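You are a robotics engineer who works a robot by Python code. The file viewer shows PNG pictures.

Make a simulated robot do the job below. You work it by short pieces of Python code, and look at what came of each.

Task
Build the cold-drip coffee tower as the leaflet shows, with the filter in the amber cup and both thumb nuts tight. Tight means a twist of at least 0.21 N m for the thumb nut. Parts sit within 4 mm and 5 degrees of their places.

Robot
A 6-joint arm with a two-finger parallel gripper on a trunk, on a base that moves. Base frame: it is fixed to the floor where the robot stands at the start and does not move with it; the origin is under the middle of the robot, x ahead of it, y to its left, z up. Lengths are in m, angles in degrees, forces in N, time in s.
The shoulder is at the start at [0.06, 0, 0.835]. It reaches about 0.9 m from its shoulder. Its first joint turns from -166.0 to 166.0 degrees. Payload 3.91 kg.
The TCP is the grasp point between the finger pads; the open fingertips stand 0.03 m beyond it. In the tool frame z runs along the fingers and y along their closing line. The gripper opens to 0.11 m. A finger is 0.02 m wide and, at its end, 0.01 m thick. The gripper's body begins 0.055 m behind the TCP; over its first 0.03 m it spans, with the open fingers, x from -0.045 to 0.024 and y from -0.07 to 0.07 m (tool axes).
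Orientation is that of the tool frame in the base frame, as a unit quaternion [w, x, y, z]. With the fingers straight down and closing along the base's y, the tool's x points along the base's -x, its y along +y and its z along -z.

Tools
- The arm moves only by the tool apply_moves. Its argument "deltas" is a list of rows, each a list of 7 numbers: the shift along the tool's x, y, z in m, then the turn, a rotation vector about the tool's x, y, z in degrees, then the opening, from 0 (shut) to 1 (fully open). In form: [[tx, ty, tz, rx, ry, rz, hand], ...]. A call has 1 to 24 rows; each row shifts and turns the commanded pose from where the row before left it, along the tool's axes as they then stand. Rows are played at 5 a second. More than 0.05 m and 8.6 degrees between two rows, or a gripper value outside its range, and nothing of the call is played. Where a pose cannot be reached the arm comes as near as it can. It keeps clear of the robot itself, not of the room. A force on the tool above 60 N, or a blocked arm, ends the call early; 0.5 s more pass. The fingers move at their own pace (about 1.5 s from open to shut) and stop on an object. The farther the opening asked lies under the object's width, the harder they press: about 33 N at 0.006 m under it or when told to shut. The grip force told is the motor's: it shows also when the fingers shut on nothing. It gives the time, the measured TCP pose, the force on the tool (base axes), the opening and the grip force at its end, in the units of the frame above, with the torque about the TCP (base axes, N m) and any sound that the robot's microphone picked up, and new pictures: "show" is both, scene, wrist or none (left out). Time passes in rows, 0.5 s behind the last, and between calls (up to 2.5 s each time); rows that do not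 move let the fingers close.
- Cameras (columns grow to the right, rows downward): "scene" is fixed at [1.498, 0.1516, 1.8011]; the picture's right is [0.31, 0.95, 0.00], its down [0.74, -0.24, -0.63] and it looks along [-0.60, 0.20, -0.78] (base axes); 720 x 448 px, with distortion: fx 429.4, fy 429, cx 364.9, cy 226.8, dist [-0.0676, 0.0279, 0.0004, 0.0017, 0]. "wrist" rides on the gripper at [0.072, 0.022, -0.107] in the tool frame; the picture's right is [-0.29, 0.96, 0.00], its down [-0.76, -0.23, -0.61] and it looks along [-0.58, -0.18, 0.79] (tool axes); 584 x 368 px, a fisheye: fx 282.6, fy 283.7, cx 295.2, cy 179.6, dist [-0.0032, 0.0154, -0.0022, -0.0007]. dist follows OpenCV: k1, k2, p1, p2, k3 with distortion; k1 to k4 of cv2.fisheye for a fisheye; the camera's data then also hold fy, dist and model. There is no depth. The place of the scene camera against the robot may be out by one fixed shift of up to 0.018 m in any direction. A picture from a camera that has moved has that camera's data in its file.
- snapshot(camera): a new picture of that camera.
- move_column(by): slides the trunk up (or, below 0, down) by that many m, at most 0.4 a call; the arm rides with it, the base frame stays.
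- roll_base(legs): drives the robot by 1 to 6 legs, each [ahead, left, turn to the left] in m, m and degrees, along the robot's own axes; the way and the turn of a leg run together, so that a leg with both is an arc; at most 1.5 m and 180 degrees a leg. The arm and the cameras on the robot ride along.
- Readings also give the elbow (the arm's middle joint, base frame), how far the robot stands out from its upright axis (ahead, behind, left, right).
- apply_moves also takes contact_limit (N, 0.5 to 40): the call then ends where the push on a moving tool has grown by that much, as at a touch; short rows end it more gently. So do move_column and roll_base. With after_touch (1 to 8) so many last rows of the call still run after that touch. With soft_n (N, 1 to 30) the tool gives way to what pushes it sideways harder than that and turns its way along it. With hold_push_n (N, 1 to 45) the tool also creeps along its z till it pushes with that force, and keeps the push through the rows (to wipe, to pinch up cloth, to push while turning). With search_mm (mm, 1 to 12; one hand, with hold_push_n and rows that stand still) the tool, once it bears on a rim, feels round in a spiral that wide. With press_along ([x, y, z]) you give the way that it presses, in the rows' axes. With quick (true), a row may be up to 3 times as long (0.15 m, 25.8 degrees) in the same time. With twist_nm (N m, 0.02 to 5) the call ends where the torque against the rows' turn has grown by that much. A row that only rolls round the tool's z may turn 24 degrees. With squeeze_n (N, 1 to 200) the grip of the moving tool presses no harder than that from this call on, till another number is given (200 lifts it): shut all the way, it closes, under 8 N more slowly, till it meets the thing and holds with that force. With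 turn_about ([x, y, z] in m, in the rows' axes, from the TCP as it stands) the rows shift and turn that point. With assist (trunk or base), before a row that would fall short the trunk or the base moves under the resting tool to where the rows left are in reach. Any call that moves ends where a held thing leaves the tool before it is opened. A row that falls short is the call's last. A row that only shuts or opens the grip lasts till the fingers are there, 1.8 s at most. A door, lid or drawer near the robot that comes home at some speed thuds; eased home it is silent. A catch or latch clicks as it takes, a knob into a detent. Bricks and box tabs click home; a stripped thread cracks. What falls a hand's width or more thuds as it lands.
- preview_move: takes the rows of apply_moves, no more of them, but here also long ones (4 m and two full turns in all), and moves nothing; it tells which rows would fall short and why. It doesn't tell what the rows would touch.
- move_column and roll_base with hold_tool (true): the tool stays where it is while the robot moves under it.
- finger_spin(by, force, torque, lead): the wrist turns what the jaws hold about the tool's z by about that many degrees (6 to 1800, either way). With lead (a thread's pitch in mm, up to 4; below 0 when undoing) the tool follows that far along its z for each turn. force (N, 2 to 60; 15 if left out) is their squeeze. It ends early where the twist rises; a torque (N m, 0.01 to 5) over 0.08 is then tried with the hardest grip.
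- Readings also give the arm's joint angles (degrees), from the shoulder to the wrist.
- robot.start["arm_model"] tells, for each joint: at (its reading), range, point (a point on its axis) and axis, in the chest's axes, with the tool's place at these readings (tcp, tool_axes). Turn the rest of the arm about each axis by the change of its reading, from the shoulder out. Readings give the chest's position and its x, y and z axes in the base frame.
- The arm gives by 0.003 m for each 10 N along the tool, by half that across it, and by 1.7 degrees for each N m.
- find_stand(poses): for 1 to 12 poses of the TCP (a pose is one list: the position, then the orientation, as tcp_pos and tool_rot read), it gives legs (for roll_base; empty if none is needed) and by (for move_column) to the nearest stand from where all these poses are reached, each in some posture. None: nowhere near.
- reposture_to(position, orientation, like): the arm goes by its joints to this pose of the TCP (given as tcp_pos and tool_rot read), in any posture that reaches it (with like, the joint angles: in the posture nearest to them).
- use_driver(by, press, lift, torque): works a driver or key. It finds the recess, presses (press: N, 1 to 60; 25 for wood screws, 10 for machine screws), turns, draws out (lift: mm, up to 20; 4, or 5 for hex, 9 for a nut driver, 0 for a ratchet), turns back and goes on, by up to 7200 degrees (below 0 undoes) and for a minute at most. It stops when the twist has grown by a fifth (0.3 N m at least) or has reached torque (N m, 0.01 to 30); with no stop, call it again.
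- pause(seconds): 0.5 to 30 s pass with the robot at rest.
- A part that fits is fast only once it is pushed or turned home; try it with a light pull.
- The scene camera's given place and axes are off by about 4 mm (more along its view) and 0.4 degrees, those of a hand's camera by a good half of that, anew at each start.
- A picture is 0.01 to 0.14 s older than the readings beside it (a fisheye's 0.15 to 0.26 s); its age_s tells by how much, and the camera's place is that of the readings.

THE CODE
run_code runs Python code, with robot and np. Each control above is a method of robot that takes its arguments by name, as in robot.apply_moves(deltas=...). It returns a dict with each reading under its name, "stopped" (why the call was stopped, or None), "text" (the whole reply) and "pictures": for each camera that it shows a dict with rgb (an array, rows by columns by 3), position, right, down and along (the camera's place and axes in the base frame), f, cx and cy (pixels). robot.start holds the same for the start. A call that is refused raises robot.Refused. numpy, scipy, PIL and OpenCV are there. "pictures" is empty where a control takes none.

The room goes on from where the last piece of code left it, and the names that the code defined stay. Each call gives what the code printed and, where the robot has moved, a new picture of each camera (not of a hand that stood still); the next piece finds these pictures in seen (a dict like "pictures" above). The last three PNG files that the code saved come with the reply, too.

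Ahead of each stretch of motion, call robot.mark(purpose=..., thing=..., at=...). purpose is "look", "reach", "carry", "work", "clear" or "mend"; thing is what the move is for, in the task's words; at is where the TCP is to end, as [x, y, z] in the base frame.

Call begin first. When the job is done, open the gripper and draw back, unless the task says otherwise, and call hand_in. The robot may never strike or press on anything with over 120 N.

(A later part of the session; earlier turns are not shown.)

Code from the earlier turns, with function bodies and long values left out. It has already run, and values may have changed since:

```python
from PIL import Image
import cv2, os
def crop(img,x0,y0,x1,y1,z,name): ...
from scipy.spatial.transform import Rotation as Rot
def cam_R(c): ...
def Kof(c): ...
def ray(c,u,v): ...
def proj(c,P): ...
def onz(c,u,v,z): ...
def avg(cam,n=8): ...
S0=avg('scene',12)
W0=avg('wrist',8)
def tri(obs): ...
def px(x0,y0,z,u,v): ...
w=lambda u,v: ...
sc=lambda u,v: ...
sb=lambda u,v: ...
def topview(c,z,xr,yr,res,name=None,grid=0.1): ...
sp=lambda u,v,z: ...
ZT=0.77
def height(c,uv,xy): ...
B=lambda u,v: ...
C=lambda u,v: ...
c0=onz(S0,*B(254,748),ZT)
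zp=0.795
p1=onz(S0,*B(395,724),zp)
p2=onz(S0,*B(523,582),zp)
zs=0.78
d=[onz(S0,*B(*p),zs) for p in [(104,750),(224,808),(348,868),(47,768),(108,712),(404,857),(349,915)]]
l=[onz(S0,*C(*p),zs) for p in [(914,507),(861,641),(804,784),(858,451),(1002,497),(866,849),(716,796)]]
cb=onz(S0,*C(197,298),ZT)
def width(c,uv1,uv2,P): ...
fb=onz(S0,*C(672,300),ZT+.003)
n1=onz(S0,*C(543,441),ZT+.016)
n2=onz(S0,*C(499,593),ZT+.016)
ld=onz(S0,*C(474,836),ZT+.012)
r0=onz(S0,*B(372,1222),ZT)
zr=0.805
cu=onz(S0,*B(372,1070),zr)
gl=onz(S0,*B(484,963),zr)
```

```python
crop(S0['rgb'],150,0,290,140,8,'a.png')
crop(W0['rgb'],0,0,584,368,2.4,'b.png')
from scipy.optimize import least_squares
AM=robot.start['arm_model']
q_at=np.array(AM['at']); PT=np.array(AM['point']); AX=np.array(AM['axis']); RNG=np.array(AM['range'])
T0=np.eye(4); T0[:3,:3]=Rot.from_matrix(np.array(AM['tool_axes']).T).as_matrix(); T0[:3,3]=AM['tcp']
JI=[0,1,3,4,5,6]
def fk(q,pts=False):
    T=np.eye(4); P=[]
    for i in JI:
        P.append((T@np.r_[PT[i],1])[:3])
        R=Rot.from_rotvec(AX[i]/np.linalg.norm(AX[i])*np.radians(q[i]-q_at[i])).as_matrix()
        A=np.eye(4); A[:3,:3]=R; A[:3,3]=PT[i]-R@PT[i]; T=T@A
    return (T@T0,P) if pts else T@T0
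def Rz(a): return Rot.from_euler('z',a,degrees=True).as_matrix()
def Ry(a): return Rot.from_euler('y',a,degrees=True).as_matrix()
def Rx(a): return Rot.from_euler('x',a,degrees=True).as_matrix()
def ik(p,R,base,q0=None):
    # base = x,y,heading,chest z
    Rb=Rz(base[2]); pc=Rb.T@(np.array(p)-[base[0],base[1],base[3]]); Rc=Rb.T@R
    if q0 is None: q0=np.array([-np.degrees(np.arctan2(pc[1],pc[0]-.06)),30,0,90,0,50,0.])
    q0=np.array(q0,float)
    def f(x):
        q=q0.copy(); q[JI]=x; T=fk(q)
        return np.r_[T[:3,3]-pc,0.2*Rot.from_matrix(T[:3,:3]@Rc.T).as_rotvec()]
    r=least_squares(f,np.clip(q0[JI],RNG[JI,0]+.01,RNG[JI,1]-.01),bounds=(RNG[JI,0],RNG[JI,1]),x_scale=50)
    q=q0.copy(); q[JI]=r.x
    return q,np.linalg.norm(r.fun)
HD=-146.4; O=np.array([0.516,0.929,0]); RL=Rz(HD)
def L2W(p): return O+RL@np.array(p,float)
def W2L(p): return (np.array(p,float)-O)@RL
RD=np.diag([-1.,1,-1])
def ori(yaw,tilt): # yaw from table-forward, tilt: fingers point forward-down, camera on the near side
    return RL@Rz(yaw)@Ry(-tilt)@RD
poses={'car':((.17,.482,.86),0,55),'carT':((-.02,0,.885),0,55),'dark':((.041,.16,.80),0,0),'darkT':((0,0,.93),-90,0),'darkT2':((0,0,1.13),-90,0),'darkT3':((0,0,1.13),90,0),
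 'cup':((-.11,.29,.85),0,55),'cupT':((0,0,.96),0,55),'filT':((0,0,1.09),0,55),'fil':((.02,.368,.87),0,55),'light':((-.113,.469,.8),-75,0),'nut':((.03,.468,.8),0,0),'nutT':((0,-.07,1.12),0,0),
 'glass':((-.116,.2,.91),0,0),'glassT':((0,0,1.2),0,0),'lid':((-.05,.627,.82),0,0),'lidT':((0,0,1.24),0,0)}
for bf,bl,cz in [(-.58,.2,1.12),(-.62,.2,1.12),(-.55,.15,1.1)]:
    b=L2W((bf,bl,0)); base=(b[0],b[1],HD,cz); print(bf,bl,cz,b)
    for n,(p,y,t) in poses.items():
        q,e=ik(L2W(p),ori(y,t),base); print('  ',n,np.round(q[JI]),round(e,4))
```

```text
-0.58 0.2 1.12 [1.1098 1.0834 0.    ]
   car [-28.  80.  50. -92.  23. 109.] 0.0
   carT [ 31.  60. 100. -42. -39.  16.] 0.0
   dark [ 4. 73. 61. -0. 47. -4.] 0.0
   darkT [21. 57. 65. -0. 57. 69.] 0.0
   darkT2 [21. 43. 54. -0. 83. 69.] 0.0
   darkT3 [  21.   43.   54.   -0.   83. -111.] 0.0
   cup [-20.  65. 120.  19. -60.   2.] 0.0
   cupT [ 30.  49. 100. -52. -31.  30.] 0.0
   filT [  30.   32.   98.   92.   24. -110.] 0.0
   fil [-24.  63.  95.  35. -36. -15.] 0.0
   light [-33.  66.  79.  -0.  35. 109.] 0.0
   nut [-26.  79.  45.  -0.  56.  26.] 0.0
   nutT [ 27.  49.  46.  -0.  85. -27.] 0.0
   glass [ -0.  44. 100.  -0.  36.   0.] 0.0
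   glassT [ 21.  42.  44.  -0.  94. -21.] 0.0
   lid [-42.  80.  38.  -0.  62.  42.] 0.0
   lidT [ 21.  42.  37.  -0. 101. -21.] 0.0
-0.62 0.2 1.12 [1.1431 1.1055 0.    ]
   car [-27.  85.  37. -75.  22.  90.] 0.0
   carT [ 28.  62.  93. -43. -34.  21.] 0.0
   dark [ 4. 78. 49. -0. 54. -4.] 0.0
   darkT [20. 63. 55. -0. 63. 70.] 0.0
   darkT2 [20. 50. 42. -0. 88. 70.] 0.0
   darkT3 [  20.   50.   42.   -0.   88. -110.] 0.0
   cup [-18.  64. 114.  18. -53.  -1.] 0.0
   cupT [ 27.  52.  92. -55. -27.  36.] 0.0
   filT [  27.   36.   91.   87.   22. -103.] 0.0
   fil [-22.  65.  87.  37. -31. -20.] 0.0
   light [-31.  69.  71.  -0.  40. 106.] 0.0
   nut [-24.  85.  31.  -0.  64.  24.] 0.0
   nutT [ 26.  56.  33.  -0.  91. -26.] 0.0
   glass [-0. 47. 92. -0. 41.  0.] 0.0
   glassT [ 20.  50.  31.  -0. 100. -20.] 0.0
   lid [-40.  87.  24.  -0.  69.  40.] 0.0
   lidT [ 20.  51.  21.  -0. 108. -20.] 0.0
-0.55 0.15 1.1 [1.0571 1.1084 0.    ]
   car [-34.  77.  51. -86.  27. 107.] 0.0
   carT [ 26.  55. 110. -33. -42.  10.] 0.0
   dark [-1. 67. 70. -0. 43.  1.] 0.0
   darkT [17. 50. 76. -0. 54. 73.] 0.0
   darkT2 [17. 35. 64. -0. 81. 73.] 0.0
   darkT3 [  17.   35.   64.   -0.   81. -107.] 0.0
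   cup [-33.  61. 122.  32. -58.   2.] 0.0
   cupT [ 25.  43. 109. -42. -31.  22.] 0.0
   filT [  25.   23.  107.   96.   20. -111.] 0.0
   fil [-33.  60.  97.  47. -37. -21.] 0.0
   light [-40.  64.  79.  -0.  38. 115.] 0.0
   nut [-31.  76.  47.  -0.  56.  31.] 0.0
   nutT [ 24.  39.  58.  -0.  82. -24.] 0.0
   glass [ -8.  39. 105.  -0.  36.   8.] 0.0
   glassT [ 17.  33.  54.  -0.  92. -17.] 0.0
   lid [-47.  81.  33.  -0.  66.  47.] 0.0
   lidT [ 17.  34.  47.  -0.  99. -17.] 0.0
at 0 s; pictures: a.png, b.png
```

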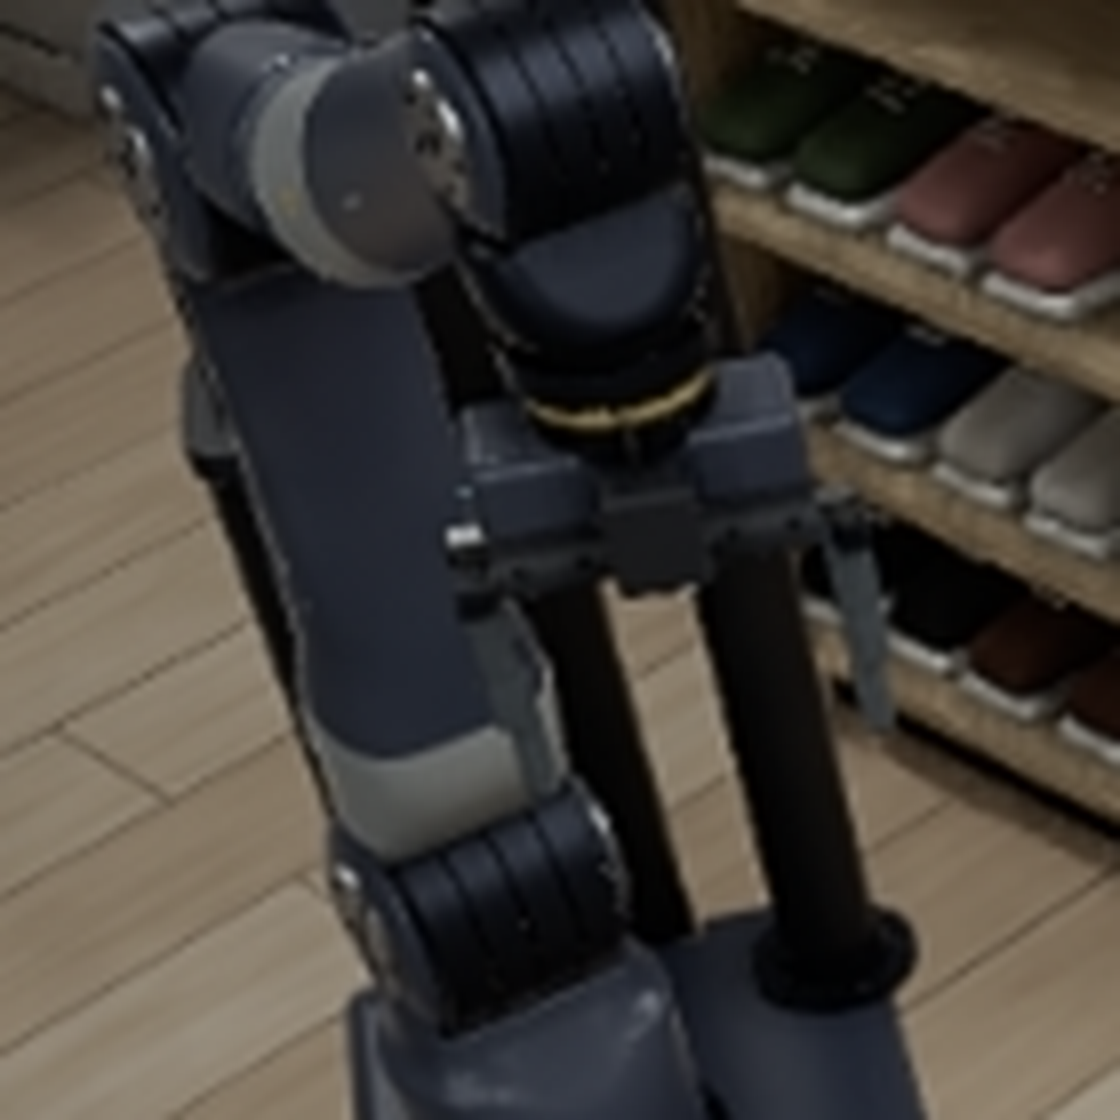

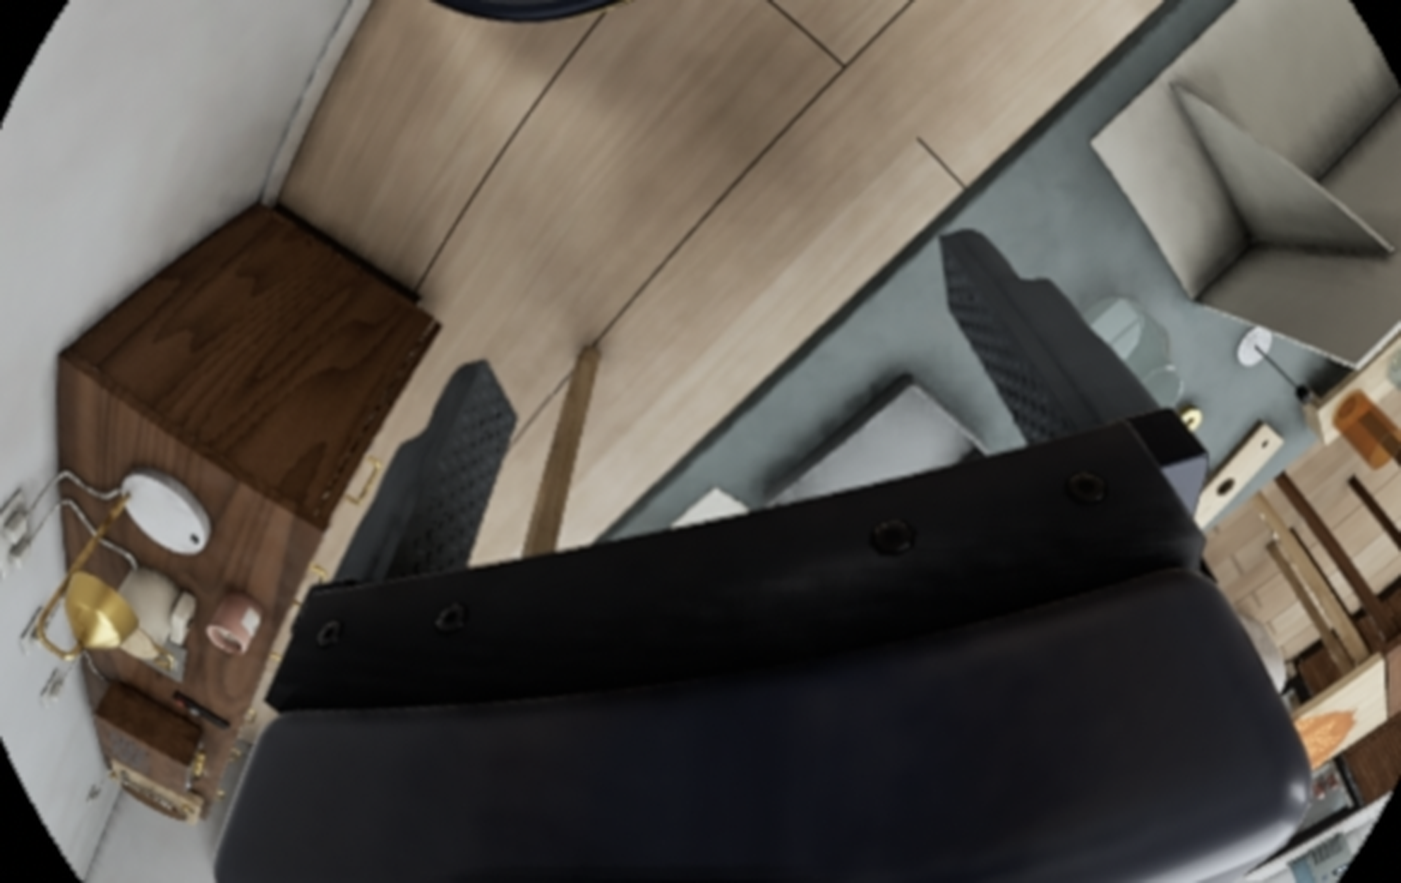

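```python
def twist(a,b):
    th=np.radians(b[2]-a[2]); d=Rz(a[2])[:2,:2].T@(np.array(b[:2])-a[:2])
    V=np.eye(2) if abs(th)<1e-6 else np.array([[np.sin(th),-(1-np.cos(th))],[1-np.cos(th),np.sin(th)]])/th
    v=np.linalg.solve(V,d); return [float(v[0]),float(v[1]),float(b[2]-a[2])]
def along_leg(a,leg,n=20):
    P=[];p=np.array(a[:2],float);h=a[2]
    for i in range(n):
        p=p+Rz(h+leg[2]/n/2)[:2,:2]@np.array(leg[:2])/n; h+=leg[2]/n; P.append([*p,h])
    return np.array(P)
def tabdist(p): return np.hypot(max(-0.193-p[0],p[0]-0.367,0),max(-0.105-p[1],0))
st=W2L((0,0,0)); WP=[np.array([st[0],st[1],-HD]),np.array([0.79,-0.16,-HD]),np.array([0.33,-0.55,80.]),np.array([-0.17,-0.55,70.]),np.array([-0.62,-0.14,5.]),np.array([-0.58,0.19,0.])]
for a,b in zip(WP[:-1],WP[1:]):
    lg=twist(a,b); P=along_leg(a,lg); print(np.round(lg,3),P[-1],min(tabdist(p) for p in P),P[:,1].min())
robot.mark(purpose='reach',thing='carafe',at=[0.377,0.126,1.39])
r=robot.move_column(by=0.28); print(r['text'])
robot.mark(purpose='reach',thing='carafe',at=L2W((0.28,-0.16,1.39)).tolist())
r=robot.roll_base(legs=[twist(WP[0],WP[1]),twist(WP[1],WP[2])]); print(r['text'])
bp=r['robot x, y, heading']; print(W2L((bp[0],bp[1],0)),bp[2]-HD)
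```

```text
[-0.231  0.625  0.   ] [  0.79  -0.16 146.4 ] 0.4265606639154631 -0.15999999999999995
[ -0.188   0.61  -66.4  ] [ 0.3299 -0.5501 80.    ] 0.40470975997065234 -0.550054566588208
[ -0.13    0.484 -10.   ] [-0.17 -0.55 70.  ] 0.4450000000000003 -0.5609152703623191
[ -0.113   0.633 -65.   ] [-0.6201 -0.1399  5.    ] 0.4017630449720671 -0.5436143655787132
[ 0.054  0.328 -5.   ] [-0.58  0.19  0.  ] 0.386999968269001 -0.12342603540826896
time_s: 3.8
tcp_pos: [0.3779, 0.1256, 1.3896]
tool_rot: [0.001, 0.0, 1.0, 0.0]
force: [-0.4, -0.9, -0.4]
ft_torque: [-0.03, -0.02, -0.02]
gripper_width: 0.1099
grasp_force: 0.1
joint angles: [-21.5, 8.4, 0.0, 56.5, 0.0, 115.0, 21.5]
elbow: [0.082, 0.0096, 1.4787]
trunk travel left (down, up): [-0.555, 0.035]
robot x, y, heading: [-0.0017, 0.0021, -0.2]
stands out: [0.429, 0.296, 0.296, 0.296]
chest position: [-0.0003, 0.0004, 1.1145]
chest axes: [[1.0, 0.0, -0.0003], [0.0, 1.0, -0.0007], [0.0003, 0.0007, 1.0]]
time_s: 10.9
tcp_pos: [0.2024, 0.9066, 1.3927]
tool_rot: [0.001, 0.547, 0.837, 0.0]
force: [0.0, -1.5, -0.7]
ft_torque: [0.0, 0.01, 0.01]
gripper_width: 0.1099
grasp_force: 0.1
joint angles: [-21.6, 8.5, 0.0, 56.2, 0.0, 115.1, 21.6]
elbow: [-0.022, 1.1284, 1.4825]
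trunk travel left (down, up): [-0.555, 0.035]
robot x, y, heading: [-0.0613, 1.2042, -66.4]
stands out: [0.429, 0.296, 0.296, 0.296]
chest position: [-0.0624, 1.2005, 1.1155]
chest axes: [[0.4017, -0.9158, -0.0003], [0.9158, 0.4017, -0.0007], [0.0008, 0.0001, 1.0]]
cut short: leg 2
[ 0.3286 -0.5487  0.    ] 80.0
at 11 s; pictures: scene, wrist
```

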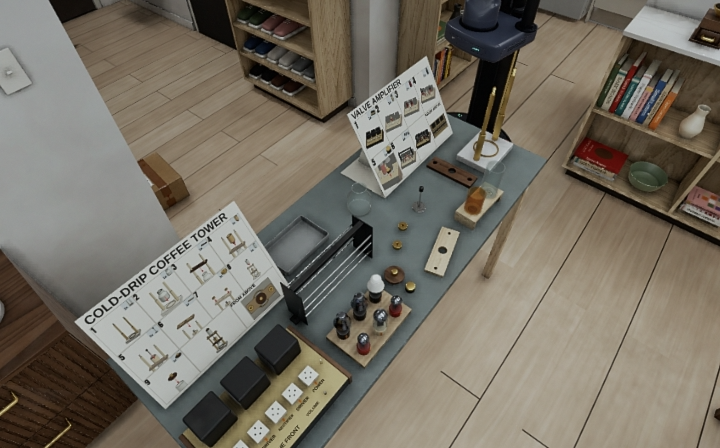

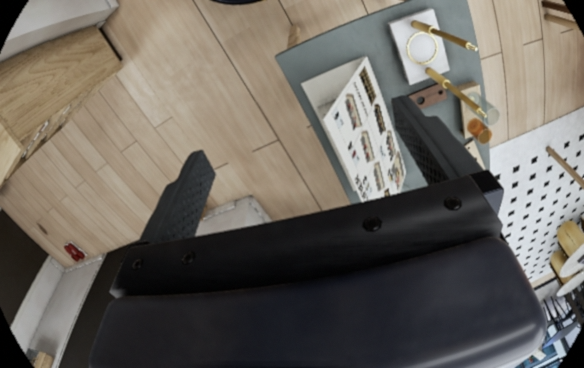

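```python
print(r['stopped'],[k for k in r.keys()])
VW={}
def shot(name,n=6):
    p=avg('wrist',n); VW[name]=p; return p
VW['0']=W0
shot('d1')
def baseL(r):
    bp=r['robot x, y, heading']; p=W2L((bp[0],bp[1],0)); return np.array([p[0],p[1],(bp[2]-HD+180)%360-180])
robot.mark(purpose='reach',thing='carafe',at=L2W((-0.16,-0.16,1.39)).tolist())
r=robot.roll_base(legs=[twist(baseL(r),WP[3])]); print(r['text'],r['stopped']); print(baseL(r))
shot('d2')
crop(VW['d2']['rgb'],0,0,584,368,2.4,'a.png')
```

```text
None ['stopped', 'text', 'time_s', 'tcp_pos', 'tool_rot', 'force', 'ft_torque', 'gripper_width', 'grasp_force', 'joint angles', 'elbow', 'trunk travel left (down, up)', 'robot x, y, heading', 'stands out', 'chest position', 'chest axes', 'cut short', 'pictures']
time_s: 13.9
tcp_pos: [0.5571, 1.1404, 1.3904]
tool_rot: [0.001, 0.619, 0.785, -0.001]
force: [0.1, -0.4, -0.2]
ft_torque: [-0.01, -0.01, 0.0]
gripper_width: 0.1099
grasp_force: 0.0
joint angles: [-21.5, 8.5, 0.0, 56.3, 0.0, 115.1, 21.5]
elbow: [0.374, 1.3989, 1.4796]
trunk travel left (down, up): [-0.555, 0.035]
robot x, y, heading: [0.3487, 1.4795, -76.4]
stands out: [0.429, 0.296, 0.296, 0.296]
chest position: [0.3465, 1.4792, 1.1145]
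chest axes: [[0.2346, -0.9721, -0.0004], [0.9721, 0.2346, -0.0002], [0.0003, -0.0003, 1.0]] None
[-0.1653 -0.5511 70.    ]
at 14 s; pictures: scene, wrist, a.png
```

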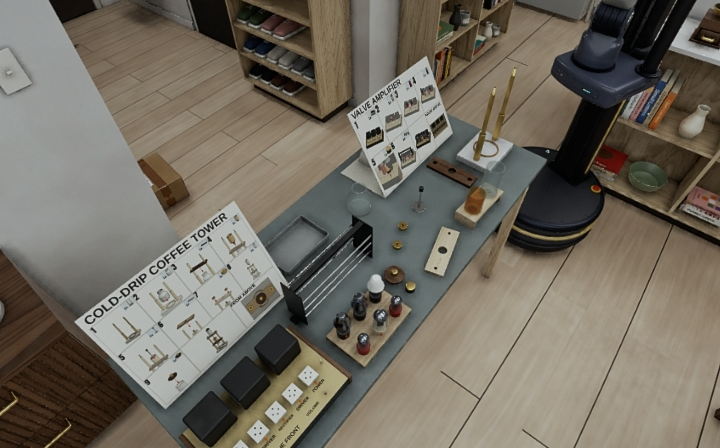

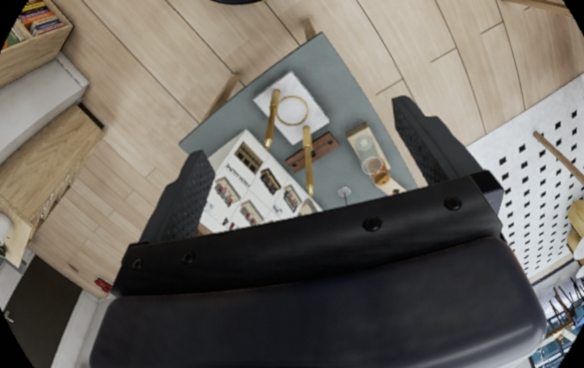

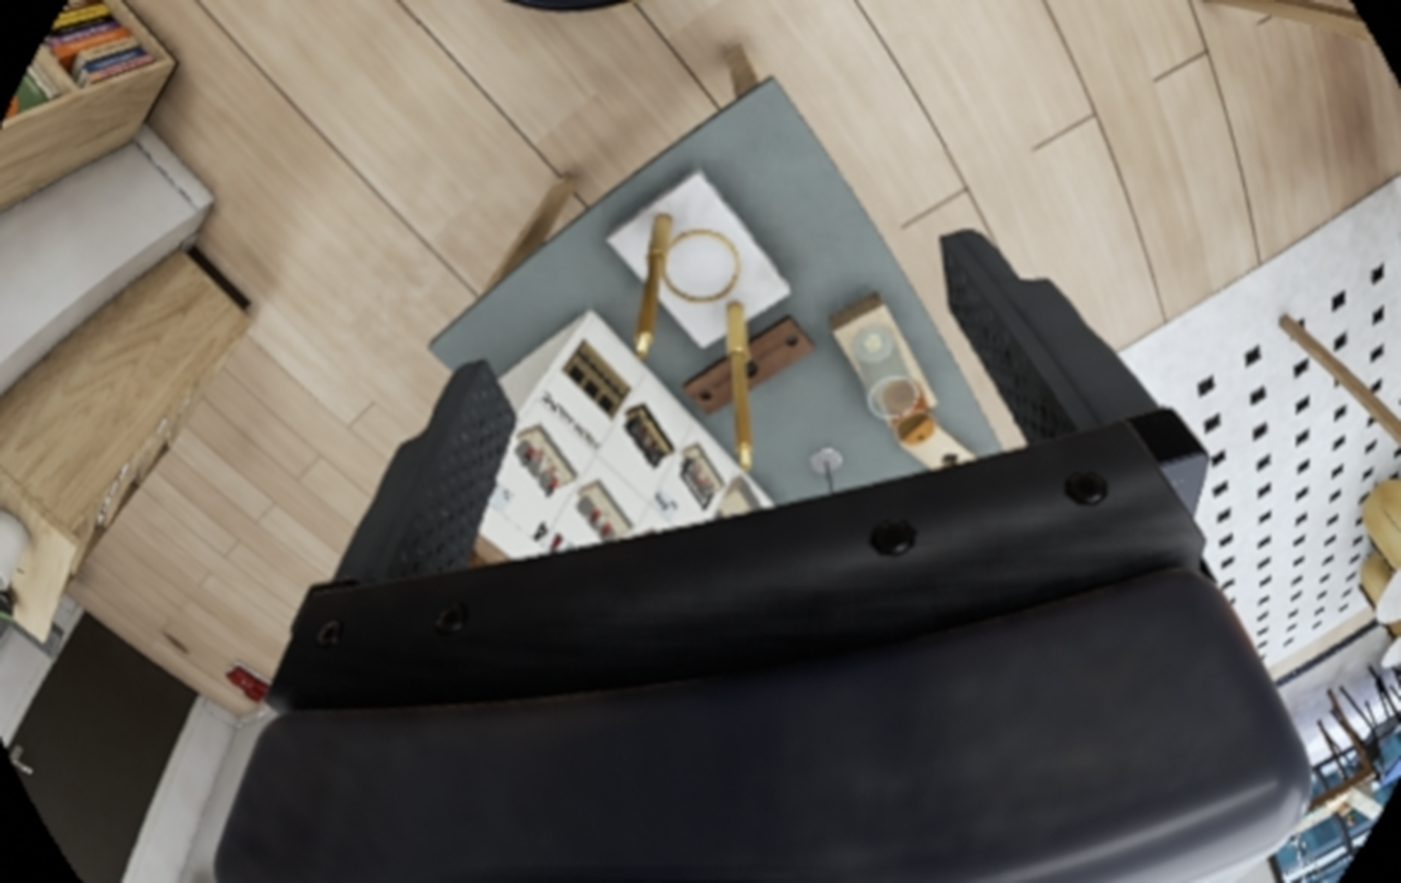

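```python
d2=VW['d2']
print('chair feet',W2L(onz(d2,1285/2.4,320/2.4,0)),W2L(onz(d2,1205/2.4,2/2.4,0)), 'scene', W2L(onz(S0,715,413,0)))
WP[4]=np.array([-0.60,-0.14,5.])
robot.mark(purpose='reach',thing='carafe',at=L2W((-0.2,0.31,1.39)).tolist())
legs=[twist(baseL(r),WP[4]),twist(WP[4],WP[5])]
P=along_leg(baseL(r),legs[0]); print(min(tabdist(p) for p in P))
ch=W2L(onz(d2,1205/2.4,2/2.4,0)); dmin=np.min(np.linalg.norm(P[:,:2]-ch[:2],axis=1)); print('chair',dmin)
if dmin>0.45:
    r=robot.roll_base(legs=legs); print(r['text'],r['stopped']); print(baseL(r))
    shot('d3')
    crop(VW['d3']['rgb'],0,0,584,368,2.4,'a.png')
```

```text
chair feet [-1.2566  1.4567  0.    ] [-1.236  0.386  0.   ] scene [-1.2241 -0.0648  0.    ]
0.3900184776020098
chair 0.8252419709804476
time_s: 19.3
tcp_pos: [0.8362, 0.7752, 1.3909]
tool_rot: [0.001, 0.961, 0.277, -0.001]
force: [-0.2, 0.5, -0.4]
ft_torque: [-0.03, 0.01, -0.01]
gripper_width: 0.1099
grasp_force: 0.0
joint angles: [-21.3, 8.4, 0.0, 56.3, 0.0, 115.1, 21.4]
elbow: [1.0268, 1.0296, 1.4844]
trunk travel left (down, up): [-0.555, 0.035]
robot x, y, heading: [1.0933, 1.0804, -147.9]
stands out: [0.429, 0.296, 0.296, 0.296]
chest position: [1.0903, 1.0816, 1.1154]
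chest axes: [[-0.8456, -0.5338, -0.0002], [0.5338, -0.8456, -0.0002], [-0.0001, -0.0002, 1.0]]
cut short: leg 1 None
[-0.5646  0.1934 -1.5   ]
at 19 s; pictures: scene, wrist, a.png
```

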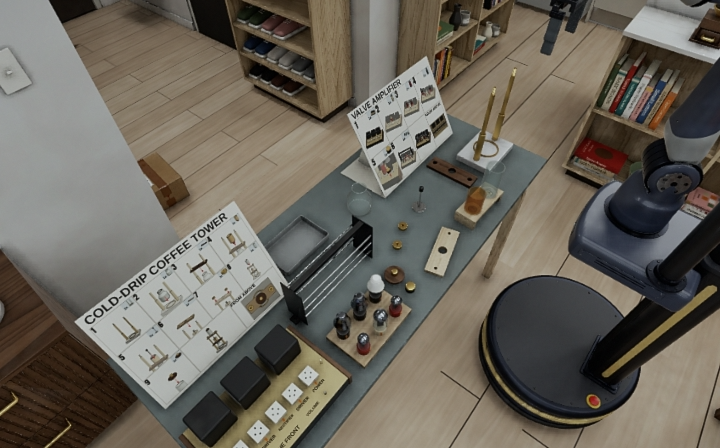

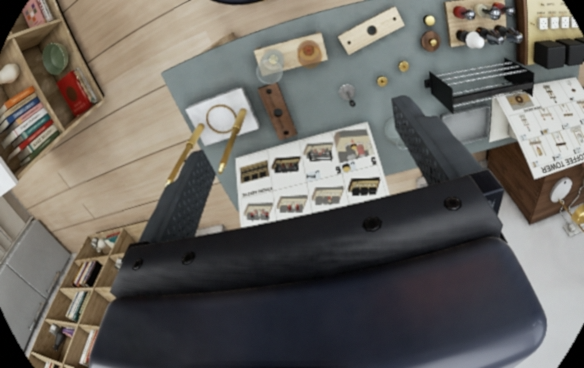

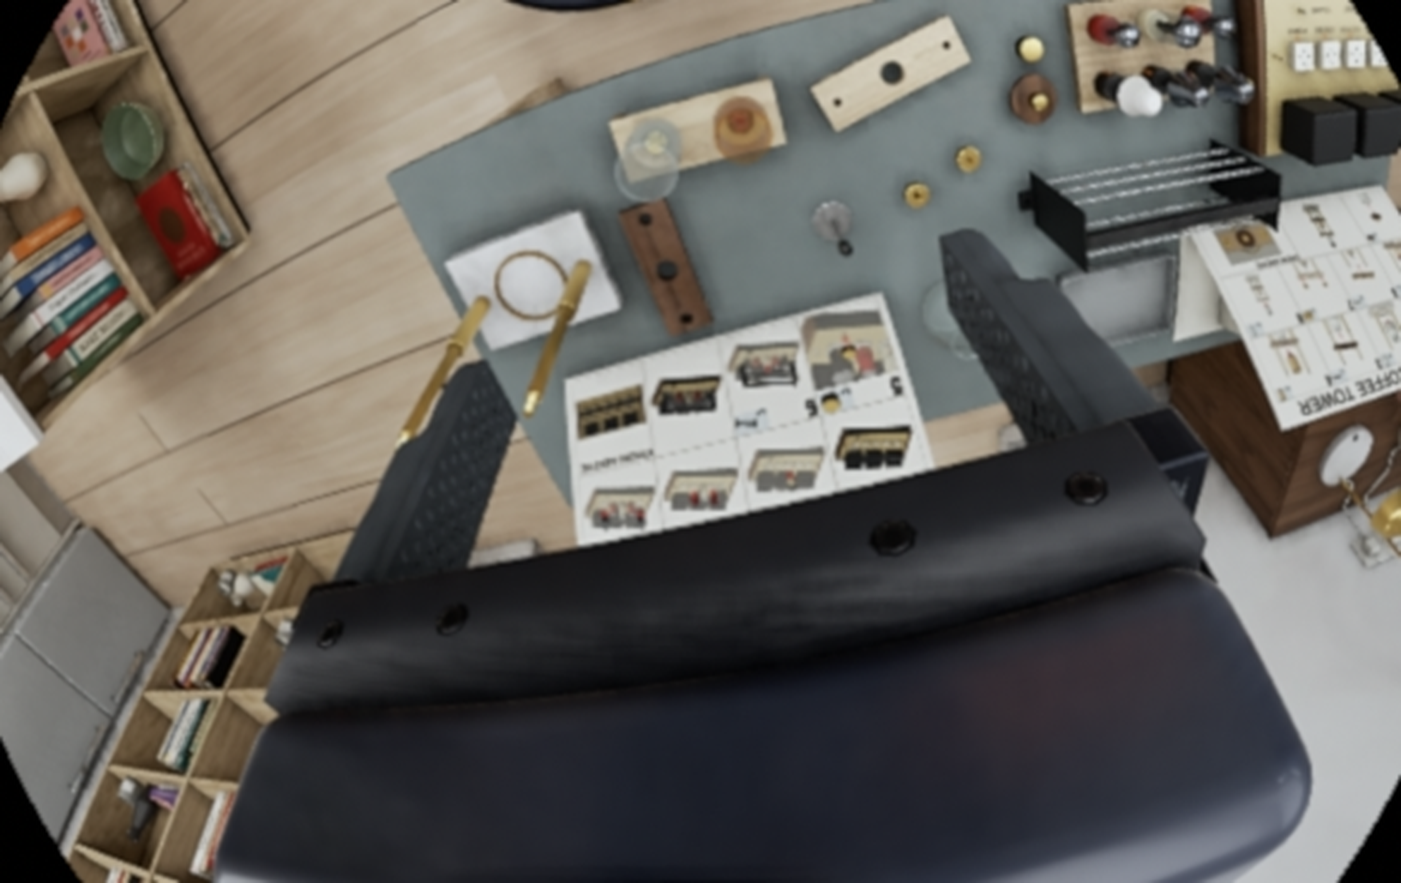

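```python
def zoom(c,x0,y0,x1,y1,z,name=None,pts=None,step=10,gain=1.0):
    src=c['f32'] if 'f32' in c else c['rgb'].astype(np.float32)
    x0,y0,x1,y1=map(int,(x0,y0,x1,y1))
    M=np.float32([[1/z,0,x0+0.5/z-0.5],[0,1/z,y0+0.5/z-0.5]])
    im=cv2.warpAffine(src,M,(int((x1-x0)*z),int((y1-y0)*z)),flags=cv2.INTER_CUBIC|cv2.WARP_INVERSE_MAP)
    im=np.clip(im*gain,0,255).astype(np.uint8).copy()
    if pts is not None:
        for P,col in pts:
            for u,v in proj(c,P):
                a,b=(u-x0+.5)*z-.5,(v-y0+.5)*z-.5
                if 0<=a<im.shape[1] and 0<=b<im.shape[0]: cv2.circle(im,(int(round(a)),int(round(b))),1,col,-1)
    if name: Image.fromarray(im).save(name)
    return im
zoom(VW['d3'],160,0,470,200,5,'a.png')
zoom(VW['d2'],230,50,430,220,6,'b.png')
zoom(VW['d1'],370,0,520,160,7,'c.png')
```

```text
at 19 s; pictures: a.png, b.png, c.png
```

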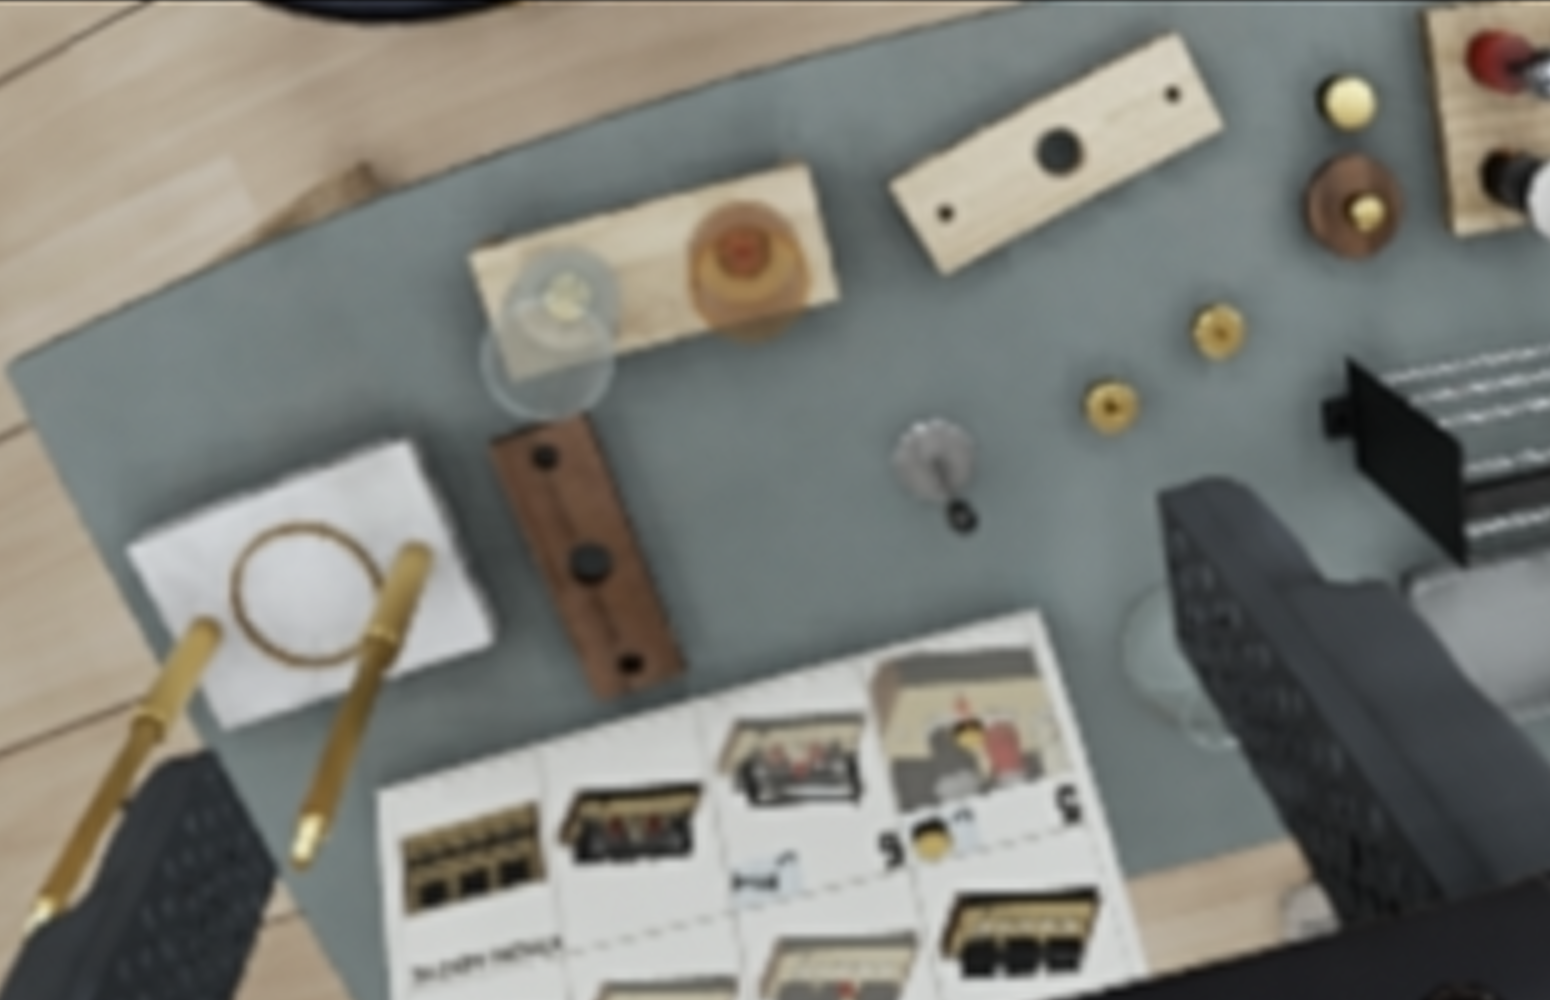

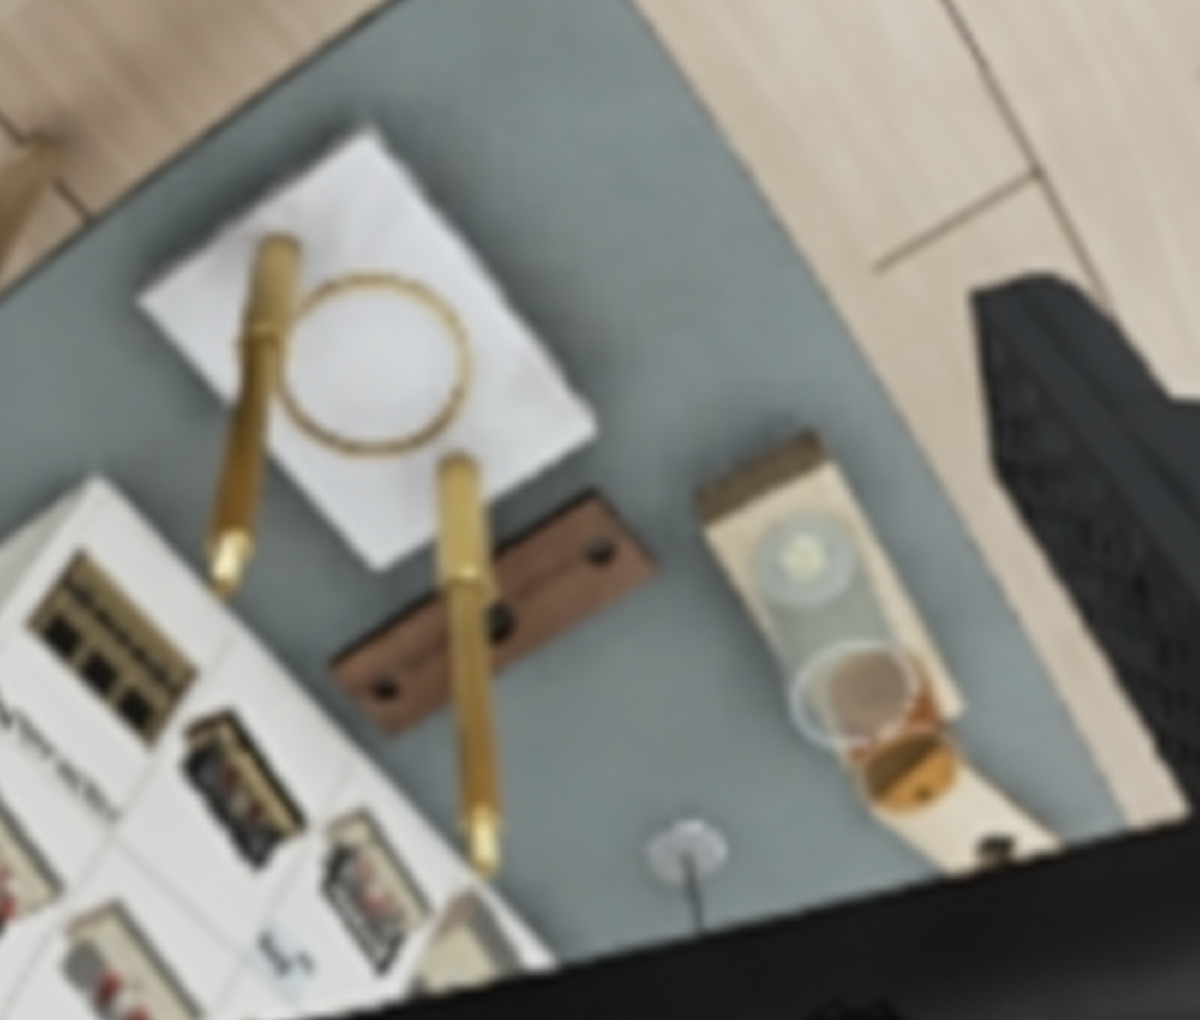

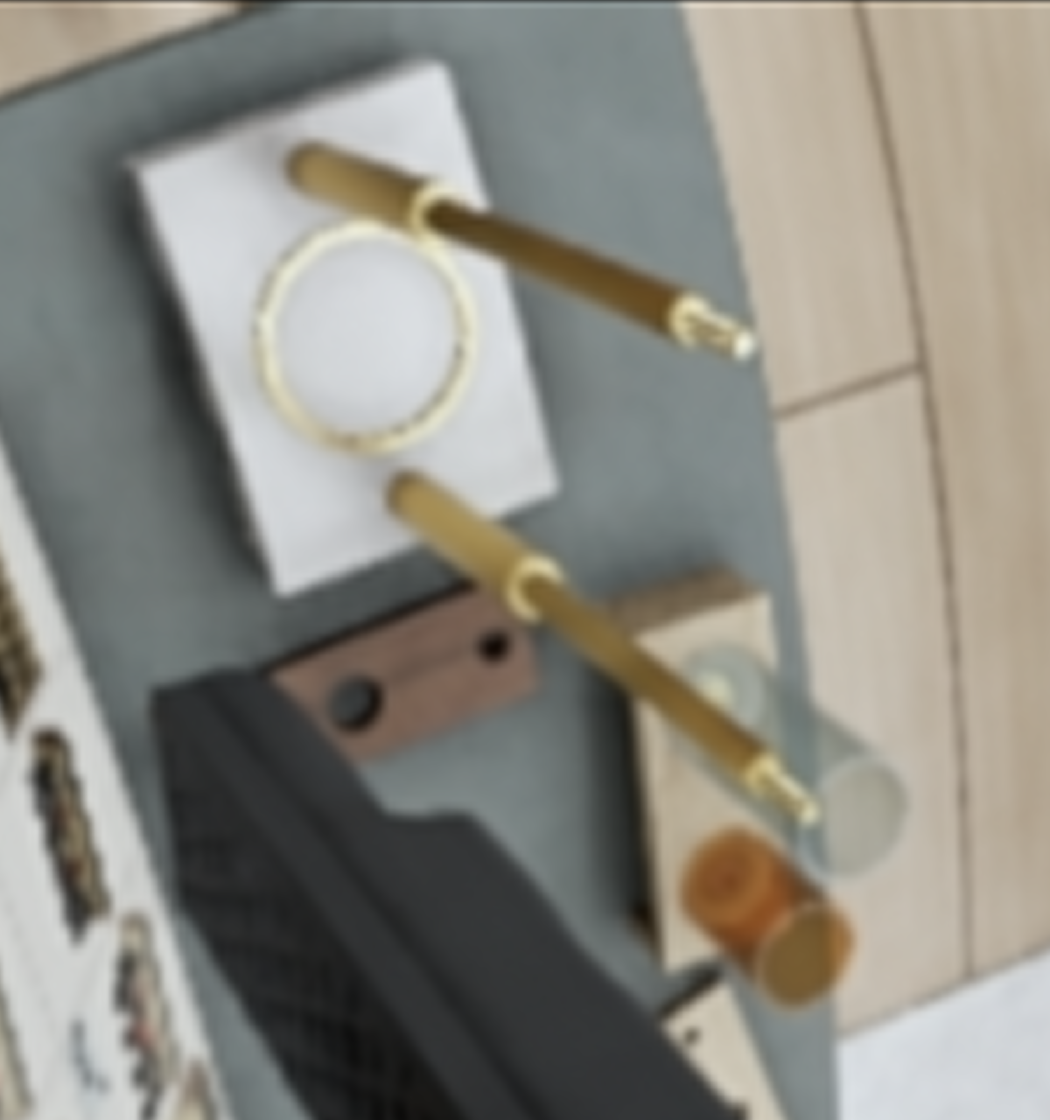

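```python
VW['S']=S0
# nominal camera in tool frame, from start data
def quatR(q): return Rot.from_quat([q[1],q[2],q[3],q[0]]).as_matrix()
Rt0=quatR(robot.start['tool_rot']); pt0=np.array(robot.start['tcp_pos'])
print('cam in tool',Rt0.T@(W0['position']-pt0)); print(cam_R(W0)@Rt0)
OBS={}
def ob(name,view,uv,s=0.5): OBS.setdefault(name,{})[view]=(uv[0],uv[1],s)
D3=lambda u,v:px(160,0,5,u,v); D2=lambda u,v:px(230,50,6,u,v); D1=lambda u,v:px(370,0,7,u,v); Z0=lambda u,v:px(384,0,5,u,v)
tab={'pFR':(B(654,623),D3(125,548),D2(370,130),D1(444,66),None),'pFL':(B(487,808),D3(410,437),D2(598,430),D1(559,489),None),
'pBL':(B(259,700),D3(495,640),D2(378,572),D1(281,597),None),'pBR':(B(432,522),D3(222,730),D2(135,299),D1(131,165),None),
'ring':(B(462,654),D3(308,594),D2(373,365),D1(365,337),None),
'tipA':(B(521,230),D3(301,858),D2(485,865),D1(803,812),None),'tipB':(B(666,93),None,D2(224,585),D1(741,345),None),
'topA':(B(512,275),D3(313,822),D2(481,825),D1(767,778),None),'topB':(B(652,142),D3(42,912),D2(231,548),D1(692,321),None),
'shA':(B(440,552),D3(381,640),D2(467,585),D1(534,589),None),'shB':(B(572,416),D3(150,721),D2(262,338),D1(437,212),None),
'dN':(B(348,868),D3(544,457),D2(599,550),D1(493,646),None),'dM':(B(224,808),D3(590,563),None,D1(355,702),None),'dF':(B(104,750),D3(630,663),D2(385,690),None,None),
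'lR':(C(914,507),D3(945,213),None,D1(692,1036),Z0(715,924)),'lM':(C(861,641),D3(1059,151),D2(996,850),None,Z0(633,1014)),'lL':(C(804,784),D3(1172,94),None,None,None),
'fbase':(C(672,300),D3(934,460),D2(686,853),None,Z0(697,722)),'fknob':(C(691,152),D3(961,515),None,None,Z0(795,820)),
'n1':(C(543,441),D3(1112,407),None,None,Z0(562,877)),'n2':(C(499,593),D3(1219,332),None,None,None),'lidk':(C(477,806),D3(1367,212),None,None,None),
'leafL':(C(400,222),D3(1040,607),None,None,Z0(567,625)),'leafR':(B(231,547),D3(377,790),D2(100,476),None,None),'tabFR':((545.5,160),D3(8,370),px(0,0,2.4,772,80),None,None),
'grim':(B(532,785),D3(548,360),D2(855,695),D1(850,812),None),'crim':(B(400,965),D3(750,285),D2(908,770),D1(803,950),None),
'stand':(C(48,22),None,None,None,Z0(352,297)),'leaftop':(px(240,90,3.5,374,88),None,None,None,Z0(907,768)),'carrim':(C(191,146),None,None,None,Z0(505,805)),
'cageF':(C(300,461),D3(1349,357),None,None,None),'cageB':(C(138,360),D3(1465,565),None,None,None)}
for n,t in tab.items():
    for v,uv in zip(['S','d3','d2','d1','0'],t):
        if uv is not None: ob(n,v,uv,1.0 if n in('grim','crim','carrim','tabFR','leaftop') else 0.5)
del OBS['cageF'],OBS['cageB']
def adj(c,he,pv):
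    # he: shift (camera axes) + rotvec (camera axes); pv: per view shift (world) + rotvec (world)
    R=cam_R(c).T; d=dict(c)
    R2=Rot.from_rotvec(pv[3:]).as_matrix()@R@Rot.from_rotvec(he[3:]).as_matrix()
    d['position']=c['position']+R@he[:3]+pv[:3]; d['right'],d['down'],d['along']=R2.T
    return d
CAM={}; PTS={}; HE=np.zeros(6); PV={}
EXTRA=[]
def bundle(verbose=True):
    global HE
    vs=sorted({v for o in OBS.values() for v in o}); ns=[n for n in OBS if len(OBS[n])>=2]
    X0=[PTS[n] if n in PTS else tri([(VW[v],u,w) for v,(u,w,s) in OBS[n].items()])[0] for n in ns]
    x0=np.r_[HE,np.concatenate([PV.get(v,np.zeros(6)) for v in vs]),np.ravel(X0)]
    byv={v:[(i,OBS[n][v]) for i,n in enumerate(ns) if v in OBS[n]] for v in vs}
    def f(x,ret=False):
        he=x[:6]; pv=x[6:6+6*len(vs)].reshape(-1,6); X=x[6+6*len(vs):].reshape(-1,3)
        res=[he[:3]/0.0022,he[3:]/0.004]; cams={}; rr={}
        for k,v in enumerate(vs):
            if v=='S': c=adj(VW[v],np.zeros(6),pv[k]); res+=[pv[k,:3]/0.012,pv[k,3:]/0.007]
            else:
                c=adj(VW[v],he,pv[k]); sp_,sr=VW[v].get('sig',(0.0006,0.001)); res+=[pv[k,:3]/sp_,pv[k,3:]/sr]
            cams[v]=c
            if byv[v]:
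                ii=[i for i,o in byv[v]]; o=np.array([o for i,o in byv[v]]); e=proj(c,X[ii])-o[:,:2]; res.append((e/o[:,2:]).ravel()); rr[v]=(ii,e)
        Pd=dict(zip(ns,X))
        for g in EXTRA: res.append(np.atleast_1d(g(Pd,he)))
        if ret: return he,pv,Pd,cams,rr
        return np.concatenate(res)
    r=least_squares(f,x0,x_scale=0.001,loss='soft_l1',f_scale=2.0)
    he,pv,Pd,cams,rr=f(r.x,True); HE=he; PTS.update(Pd); CAM.update(cams); PV.update(dict(zip(vs,pv)))
    cov=np.linalg.inv(r.jac.T@r.jac); sd=np.sqrt(np.diag(cov))
    if verbose:
        print('HE mm',he[:3]*1e3,'deg',np.degrees(he[3:]),'sd',sd[:3]*1e3,np.degrees(sd[3:6]))
        for k,v in enumerate(vs): print(v,np.round(pv[k,:3]*1e3,1),np.round(np.degrees(pv[k,3:]),2),'rms',np.round(np.sqrt((rr[v][1]**2).mean()),2),[(ns[i],np.round(e,1).tolist()) for i,e in zip(*rr[v]) if np.abs(e).max()>1.1])
        for i,n in enumerate(ns):
            if verbose is True or n in verbose: print(n,W2L(Pd[n]),np.round(sd[6+6*len(vs)+3*i:][:3]*1e3,1))
bundle()
```

```text
cam in tool [ 0.0712  0.0212 -0.107 ]
[[-0.2912  0.9566 -0.0008]
 [-0.7598 -0.2319 -0.6074]
 [-0.5813 -0.1762  0.7944]]
HE mm [ 0.7944 -0.1802 -0.4246] deg [-0.0894  0.0139 -0.1572] sd [1.5212 1.7965 1.9691] [0.1335 0.1063 0.1232]
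0 [-0.1 -0.  -0.2] [-0.01  0.02  0.01] rms 0.27 []
S [ 6.7 -5.6 -6.6] [-0.28 -0.33  0.28] rms 0.32 []
d1 [0.2 0.1 0.3] [-0.   -0.04 -0.01] rms 0.29 []
d2 [-0.1 -0.  -0.1] [-0.01  0.01 -0.02] rms 0.29 []
d3 [-0.1  0.  -0. ] [ 0.02 -0.    0.02] rms 0.3 []
pFR [-0.068  -0.0607  0.7833] [1.5 1.7 3.2]
pFL [-0.067   0.1182  0.7825] [1.3 1.6 3.3]
pBL [0.0616 0.1181 0.783 ] [1.3 1.4 3.3]
pBR [ 0.0622 -0.0631  0.7822] [1.5 1.6 3.3]
ring [-0.0027  0.0283  0.7856] [1.4 1.5 3.2]
tipA [-0.0021  0.0967  1.0681] [1.1 1.2 2.6]
tipB [-0.0031 -0.0389  1.07  ] [1.3 1.4 2.6]
topA [-0.0028  0.097   1.0464] [1.2 1.2 2.6]
topB [-0.003  -0.0395  1.0477] [1.3 1.4 2.6]
shA [-0.0033  0.0964  0.8918] [1.3 1.4 3. ]
shB [-0.0037 -0.0408  0.8902] [1.4 1.5 3. ]
dN [-0.0279  0.1805  0.7684] [1.3 1.5 3.3]
dM [0.04   0.1821 0.7686] [1.4 1.5 3.5]
dF [0.1075 0.1836 0.7692] [1.6 1.5 3.6]
lR [-0.0944  0.4215  0.7678] [1.2 1.4 3.5]
lM [-0.1121  0.4874  0.7679] [1.2 1.4 3.5]
lL [-0.1289  0.553   0.7679] [1.5 1.6 4. ]
fbase [0.0399 0.3831 0.76  ] [1.2 1.3 3.4]
fknob [0.0411 0.3835 0.8418] [1.2 1.3 3.1]
n1 [0.0323 0.4848 0.7718] [1.2 1.3 3.4]
n2 [0.0043 0.5531 0.7703] [1.6 1.5 4.1]
lidk [-0.0504  0.6433  0.7876] [1.6 1.6 4. ]
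leafL [0.1482 0.4204 0.761 ] [1.3 1.4 3.4]
leafR [0.144  0.0013 0.7634] [1.9 1.6 3.7]
tabFR [-0.1889 -0.0934  0.7511] [2.4 2.7 5. ]
grim [-0.1133  0.2267  0.9095] [1.8 1.9 3.6]
crim [-0.1083  0.3157  0.8672] [1.8 1.9 3.8]
stand [0.338  0.4202 0.7596] [1.4 1.6 3.8]
leaftop [0.2964 0.4216 1.022 ] [2.1 2.5 3.1]
carrim [0.1886 0.4987 0.8485] [2.6 2.6 4.1]
at 19 s; pictures: none, as the robot has not moved
```

```python
CT=dict(W0); CT['position']=np.array([0.072,0.022,-0.107])
Rct=Rot.from_matrix((cam_R(W0)@Rt0).T).as_matrix(); CT['right'],CT['down'],CT['along']=Rct.T
print(Rct.T)
# use a mean of several views so that the fingers stand out
def planeview(c,o,ex,ey,xr,yr,res,name=None,grid=0.01,gain=1.0):
    xs=np.arange(xr[0],xr[1],res); ys=np.arange(yr[0],yr[1],res)
    X,Y=np.meshgrid(xs,ys); P=np.array(o)+X.reshape(-1,1)*np.array(ex)+Y.reshape(-1,1)*np.array(ey)
    uv=proj(c,P).astype(np.float32); src=c['f32'] if 'f32' in c else c['rgb'].astype(np.float32)
    out=np.clip(gain*cv2.remap(src,uv[:,0].reshape(X.shape),uv[:,1].reshape(X.shape),cv2.INTER_CUBIC),0,255).astype(np.uint8).copy()
    if grid:
        for x in np.arange(np.ceil(xr[0]/grid-1e-9)*grid,xr[1],grid):
            k=int(round((x-xr[0])/res)); out[::4,k:k+1]=[255,255,0]; cv2.putText(out,'%d'%round(x*1e3),(k+2,12),0,0.4,(255,0,0),1)
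        for y in np.arange(np.ceil(yr[0]/grid-1e-9)*grid,yr[1],grid):
            k=int(round((y-yr[0])/res)); out[k:k+1,::4]=[255,255,0]; cv2.putText(out,'%d'%round(y*1e3),(2,k-2),0,0.4,(255,0,0),1)
    if name: Image.fromarray(out).save(name)
    return out
c=dict(CT); c['f32']=VW['d2']['f32']
a=planeview(c,(0,.055,0),(1,0,0),(0,0,1),(-.03,.03),(-.06,.05),0.00015,gain=1.8)
b=planeview(c,(0,-.055,0),(1,0,0),(0,0,1),(-.03,.03),(-.06,.05),0.00015,gain=1.8)
d=planeview(c,(0.009,0,0),(0,1,0),(0,0,1),(.04,.09),(-.06,.05),0.00015,gain=1.8)
Image.fromarray(np.hstack([a,b,d])).save('a.png')
zoom(S0,340,175,380,222,22,'b.png',gain=1.6)
S1=avg('scene',6); zoom(S1,520,0,620,70,10,'c.png',gain=1.8)
```

```text
[[-0.2912  0.9567 -0.0009]
 [-0.7598 -0.2319 -0.6074]
 [-0.5813 -0.1762  0.7944]]
at 19 s; pictures: a.png, b.png, c.png
```

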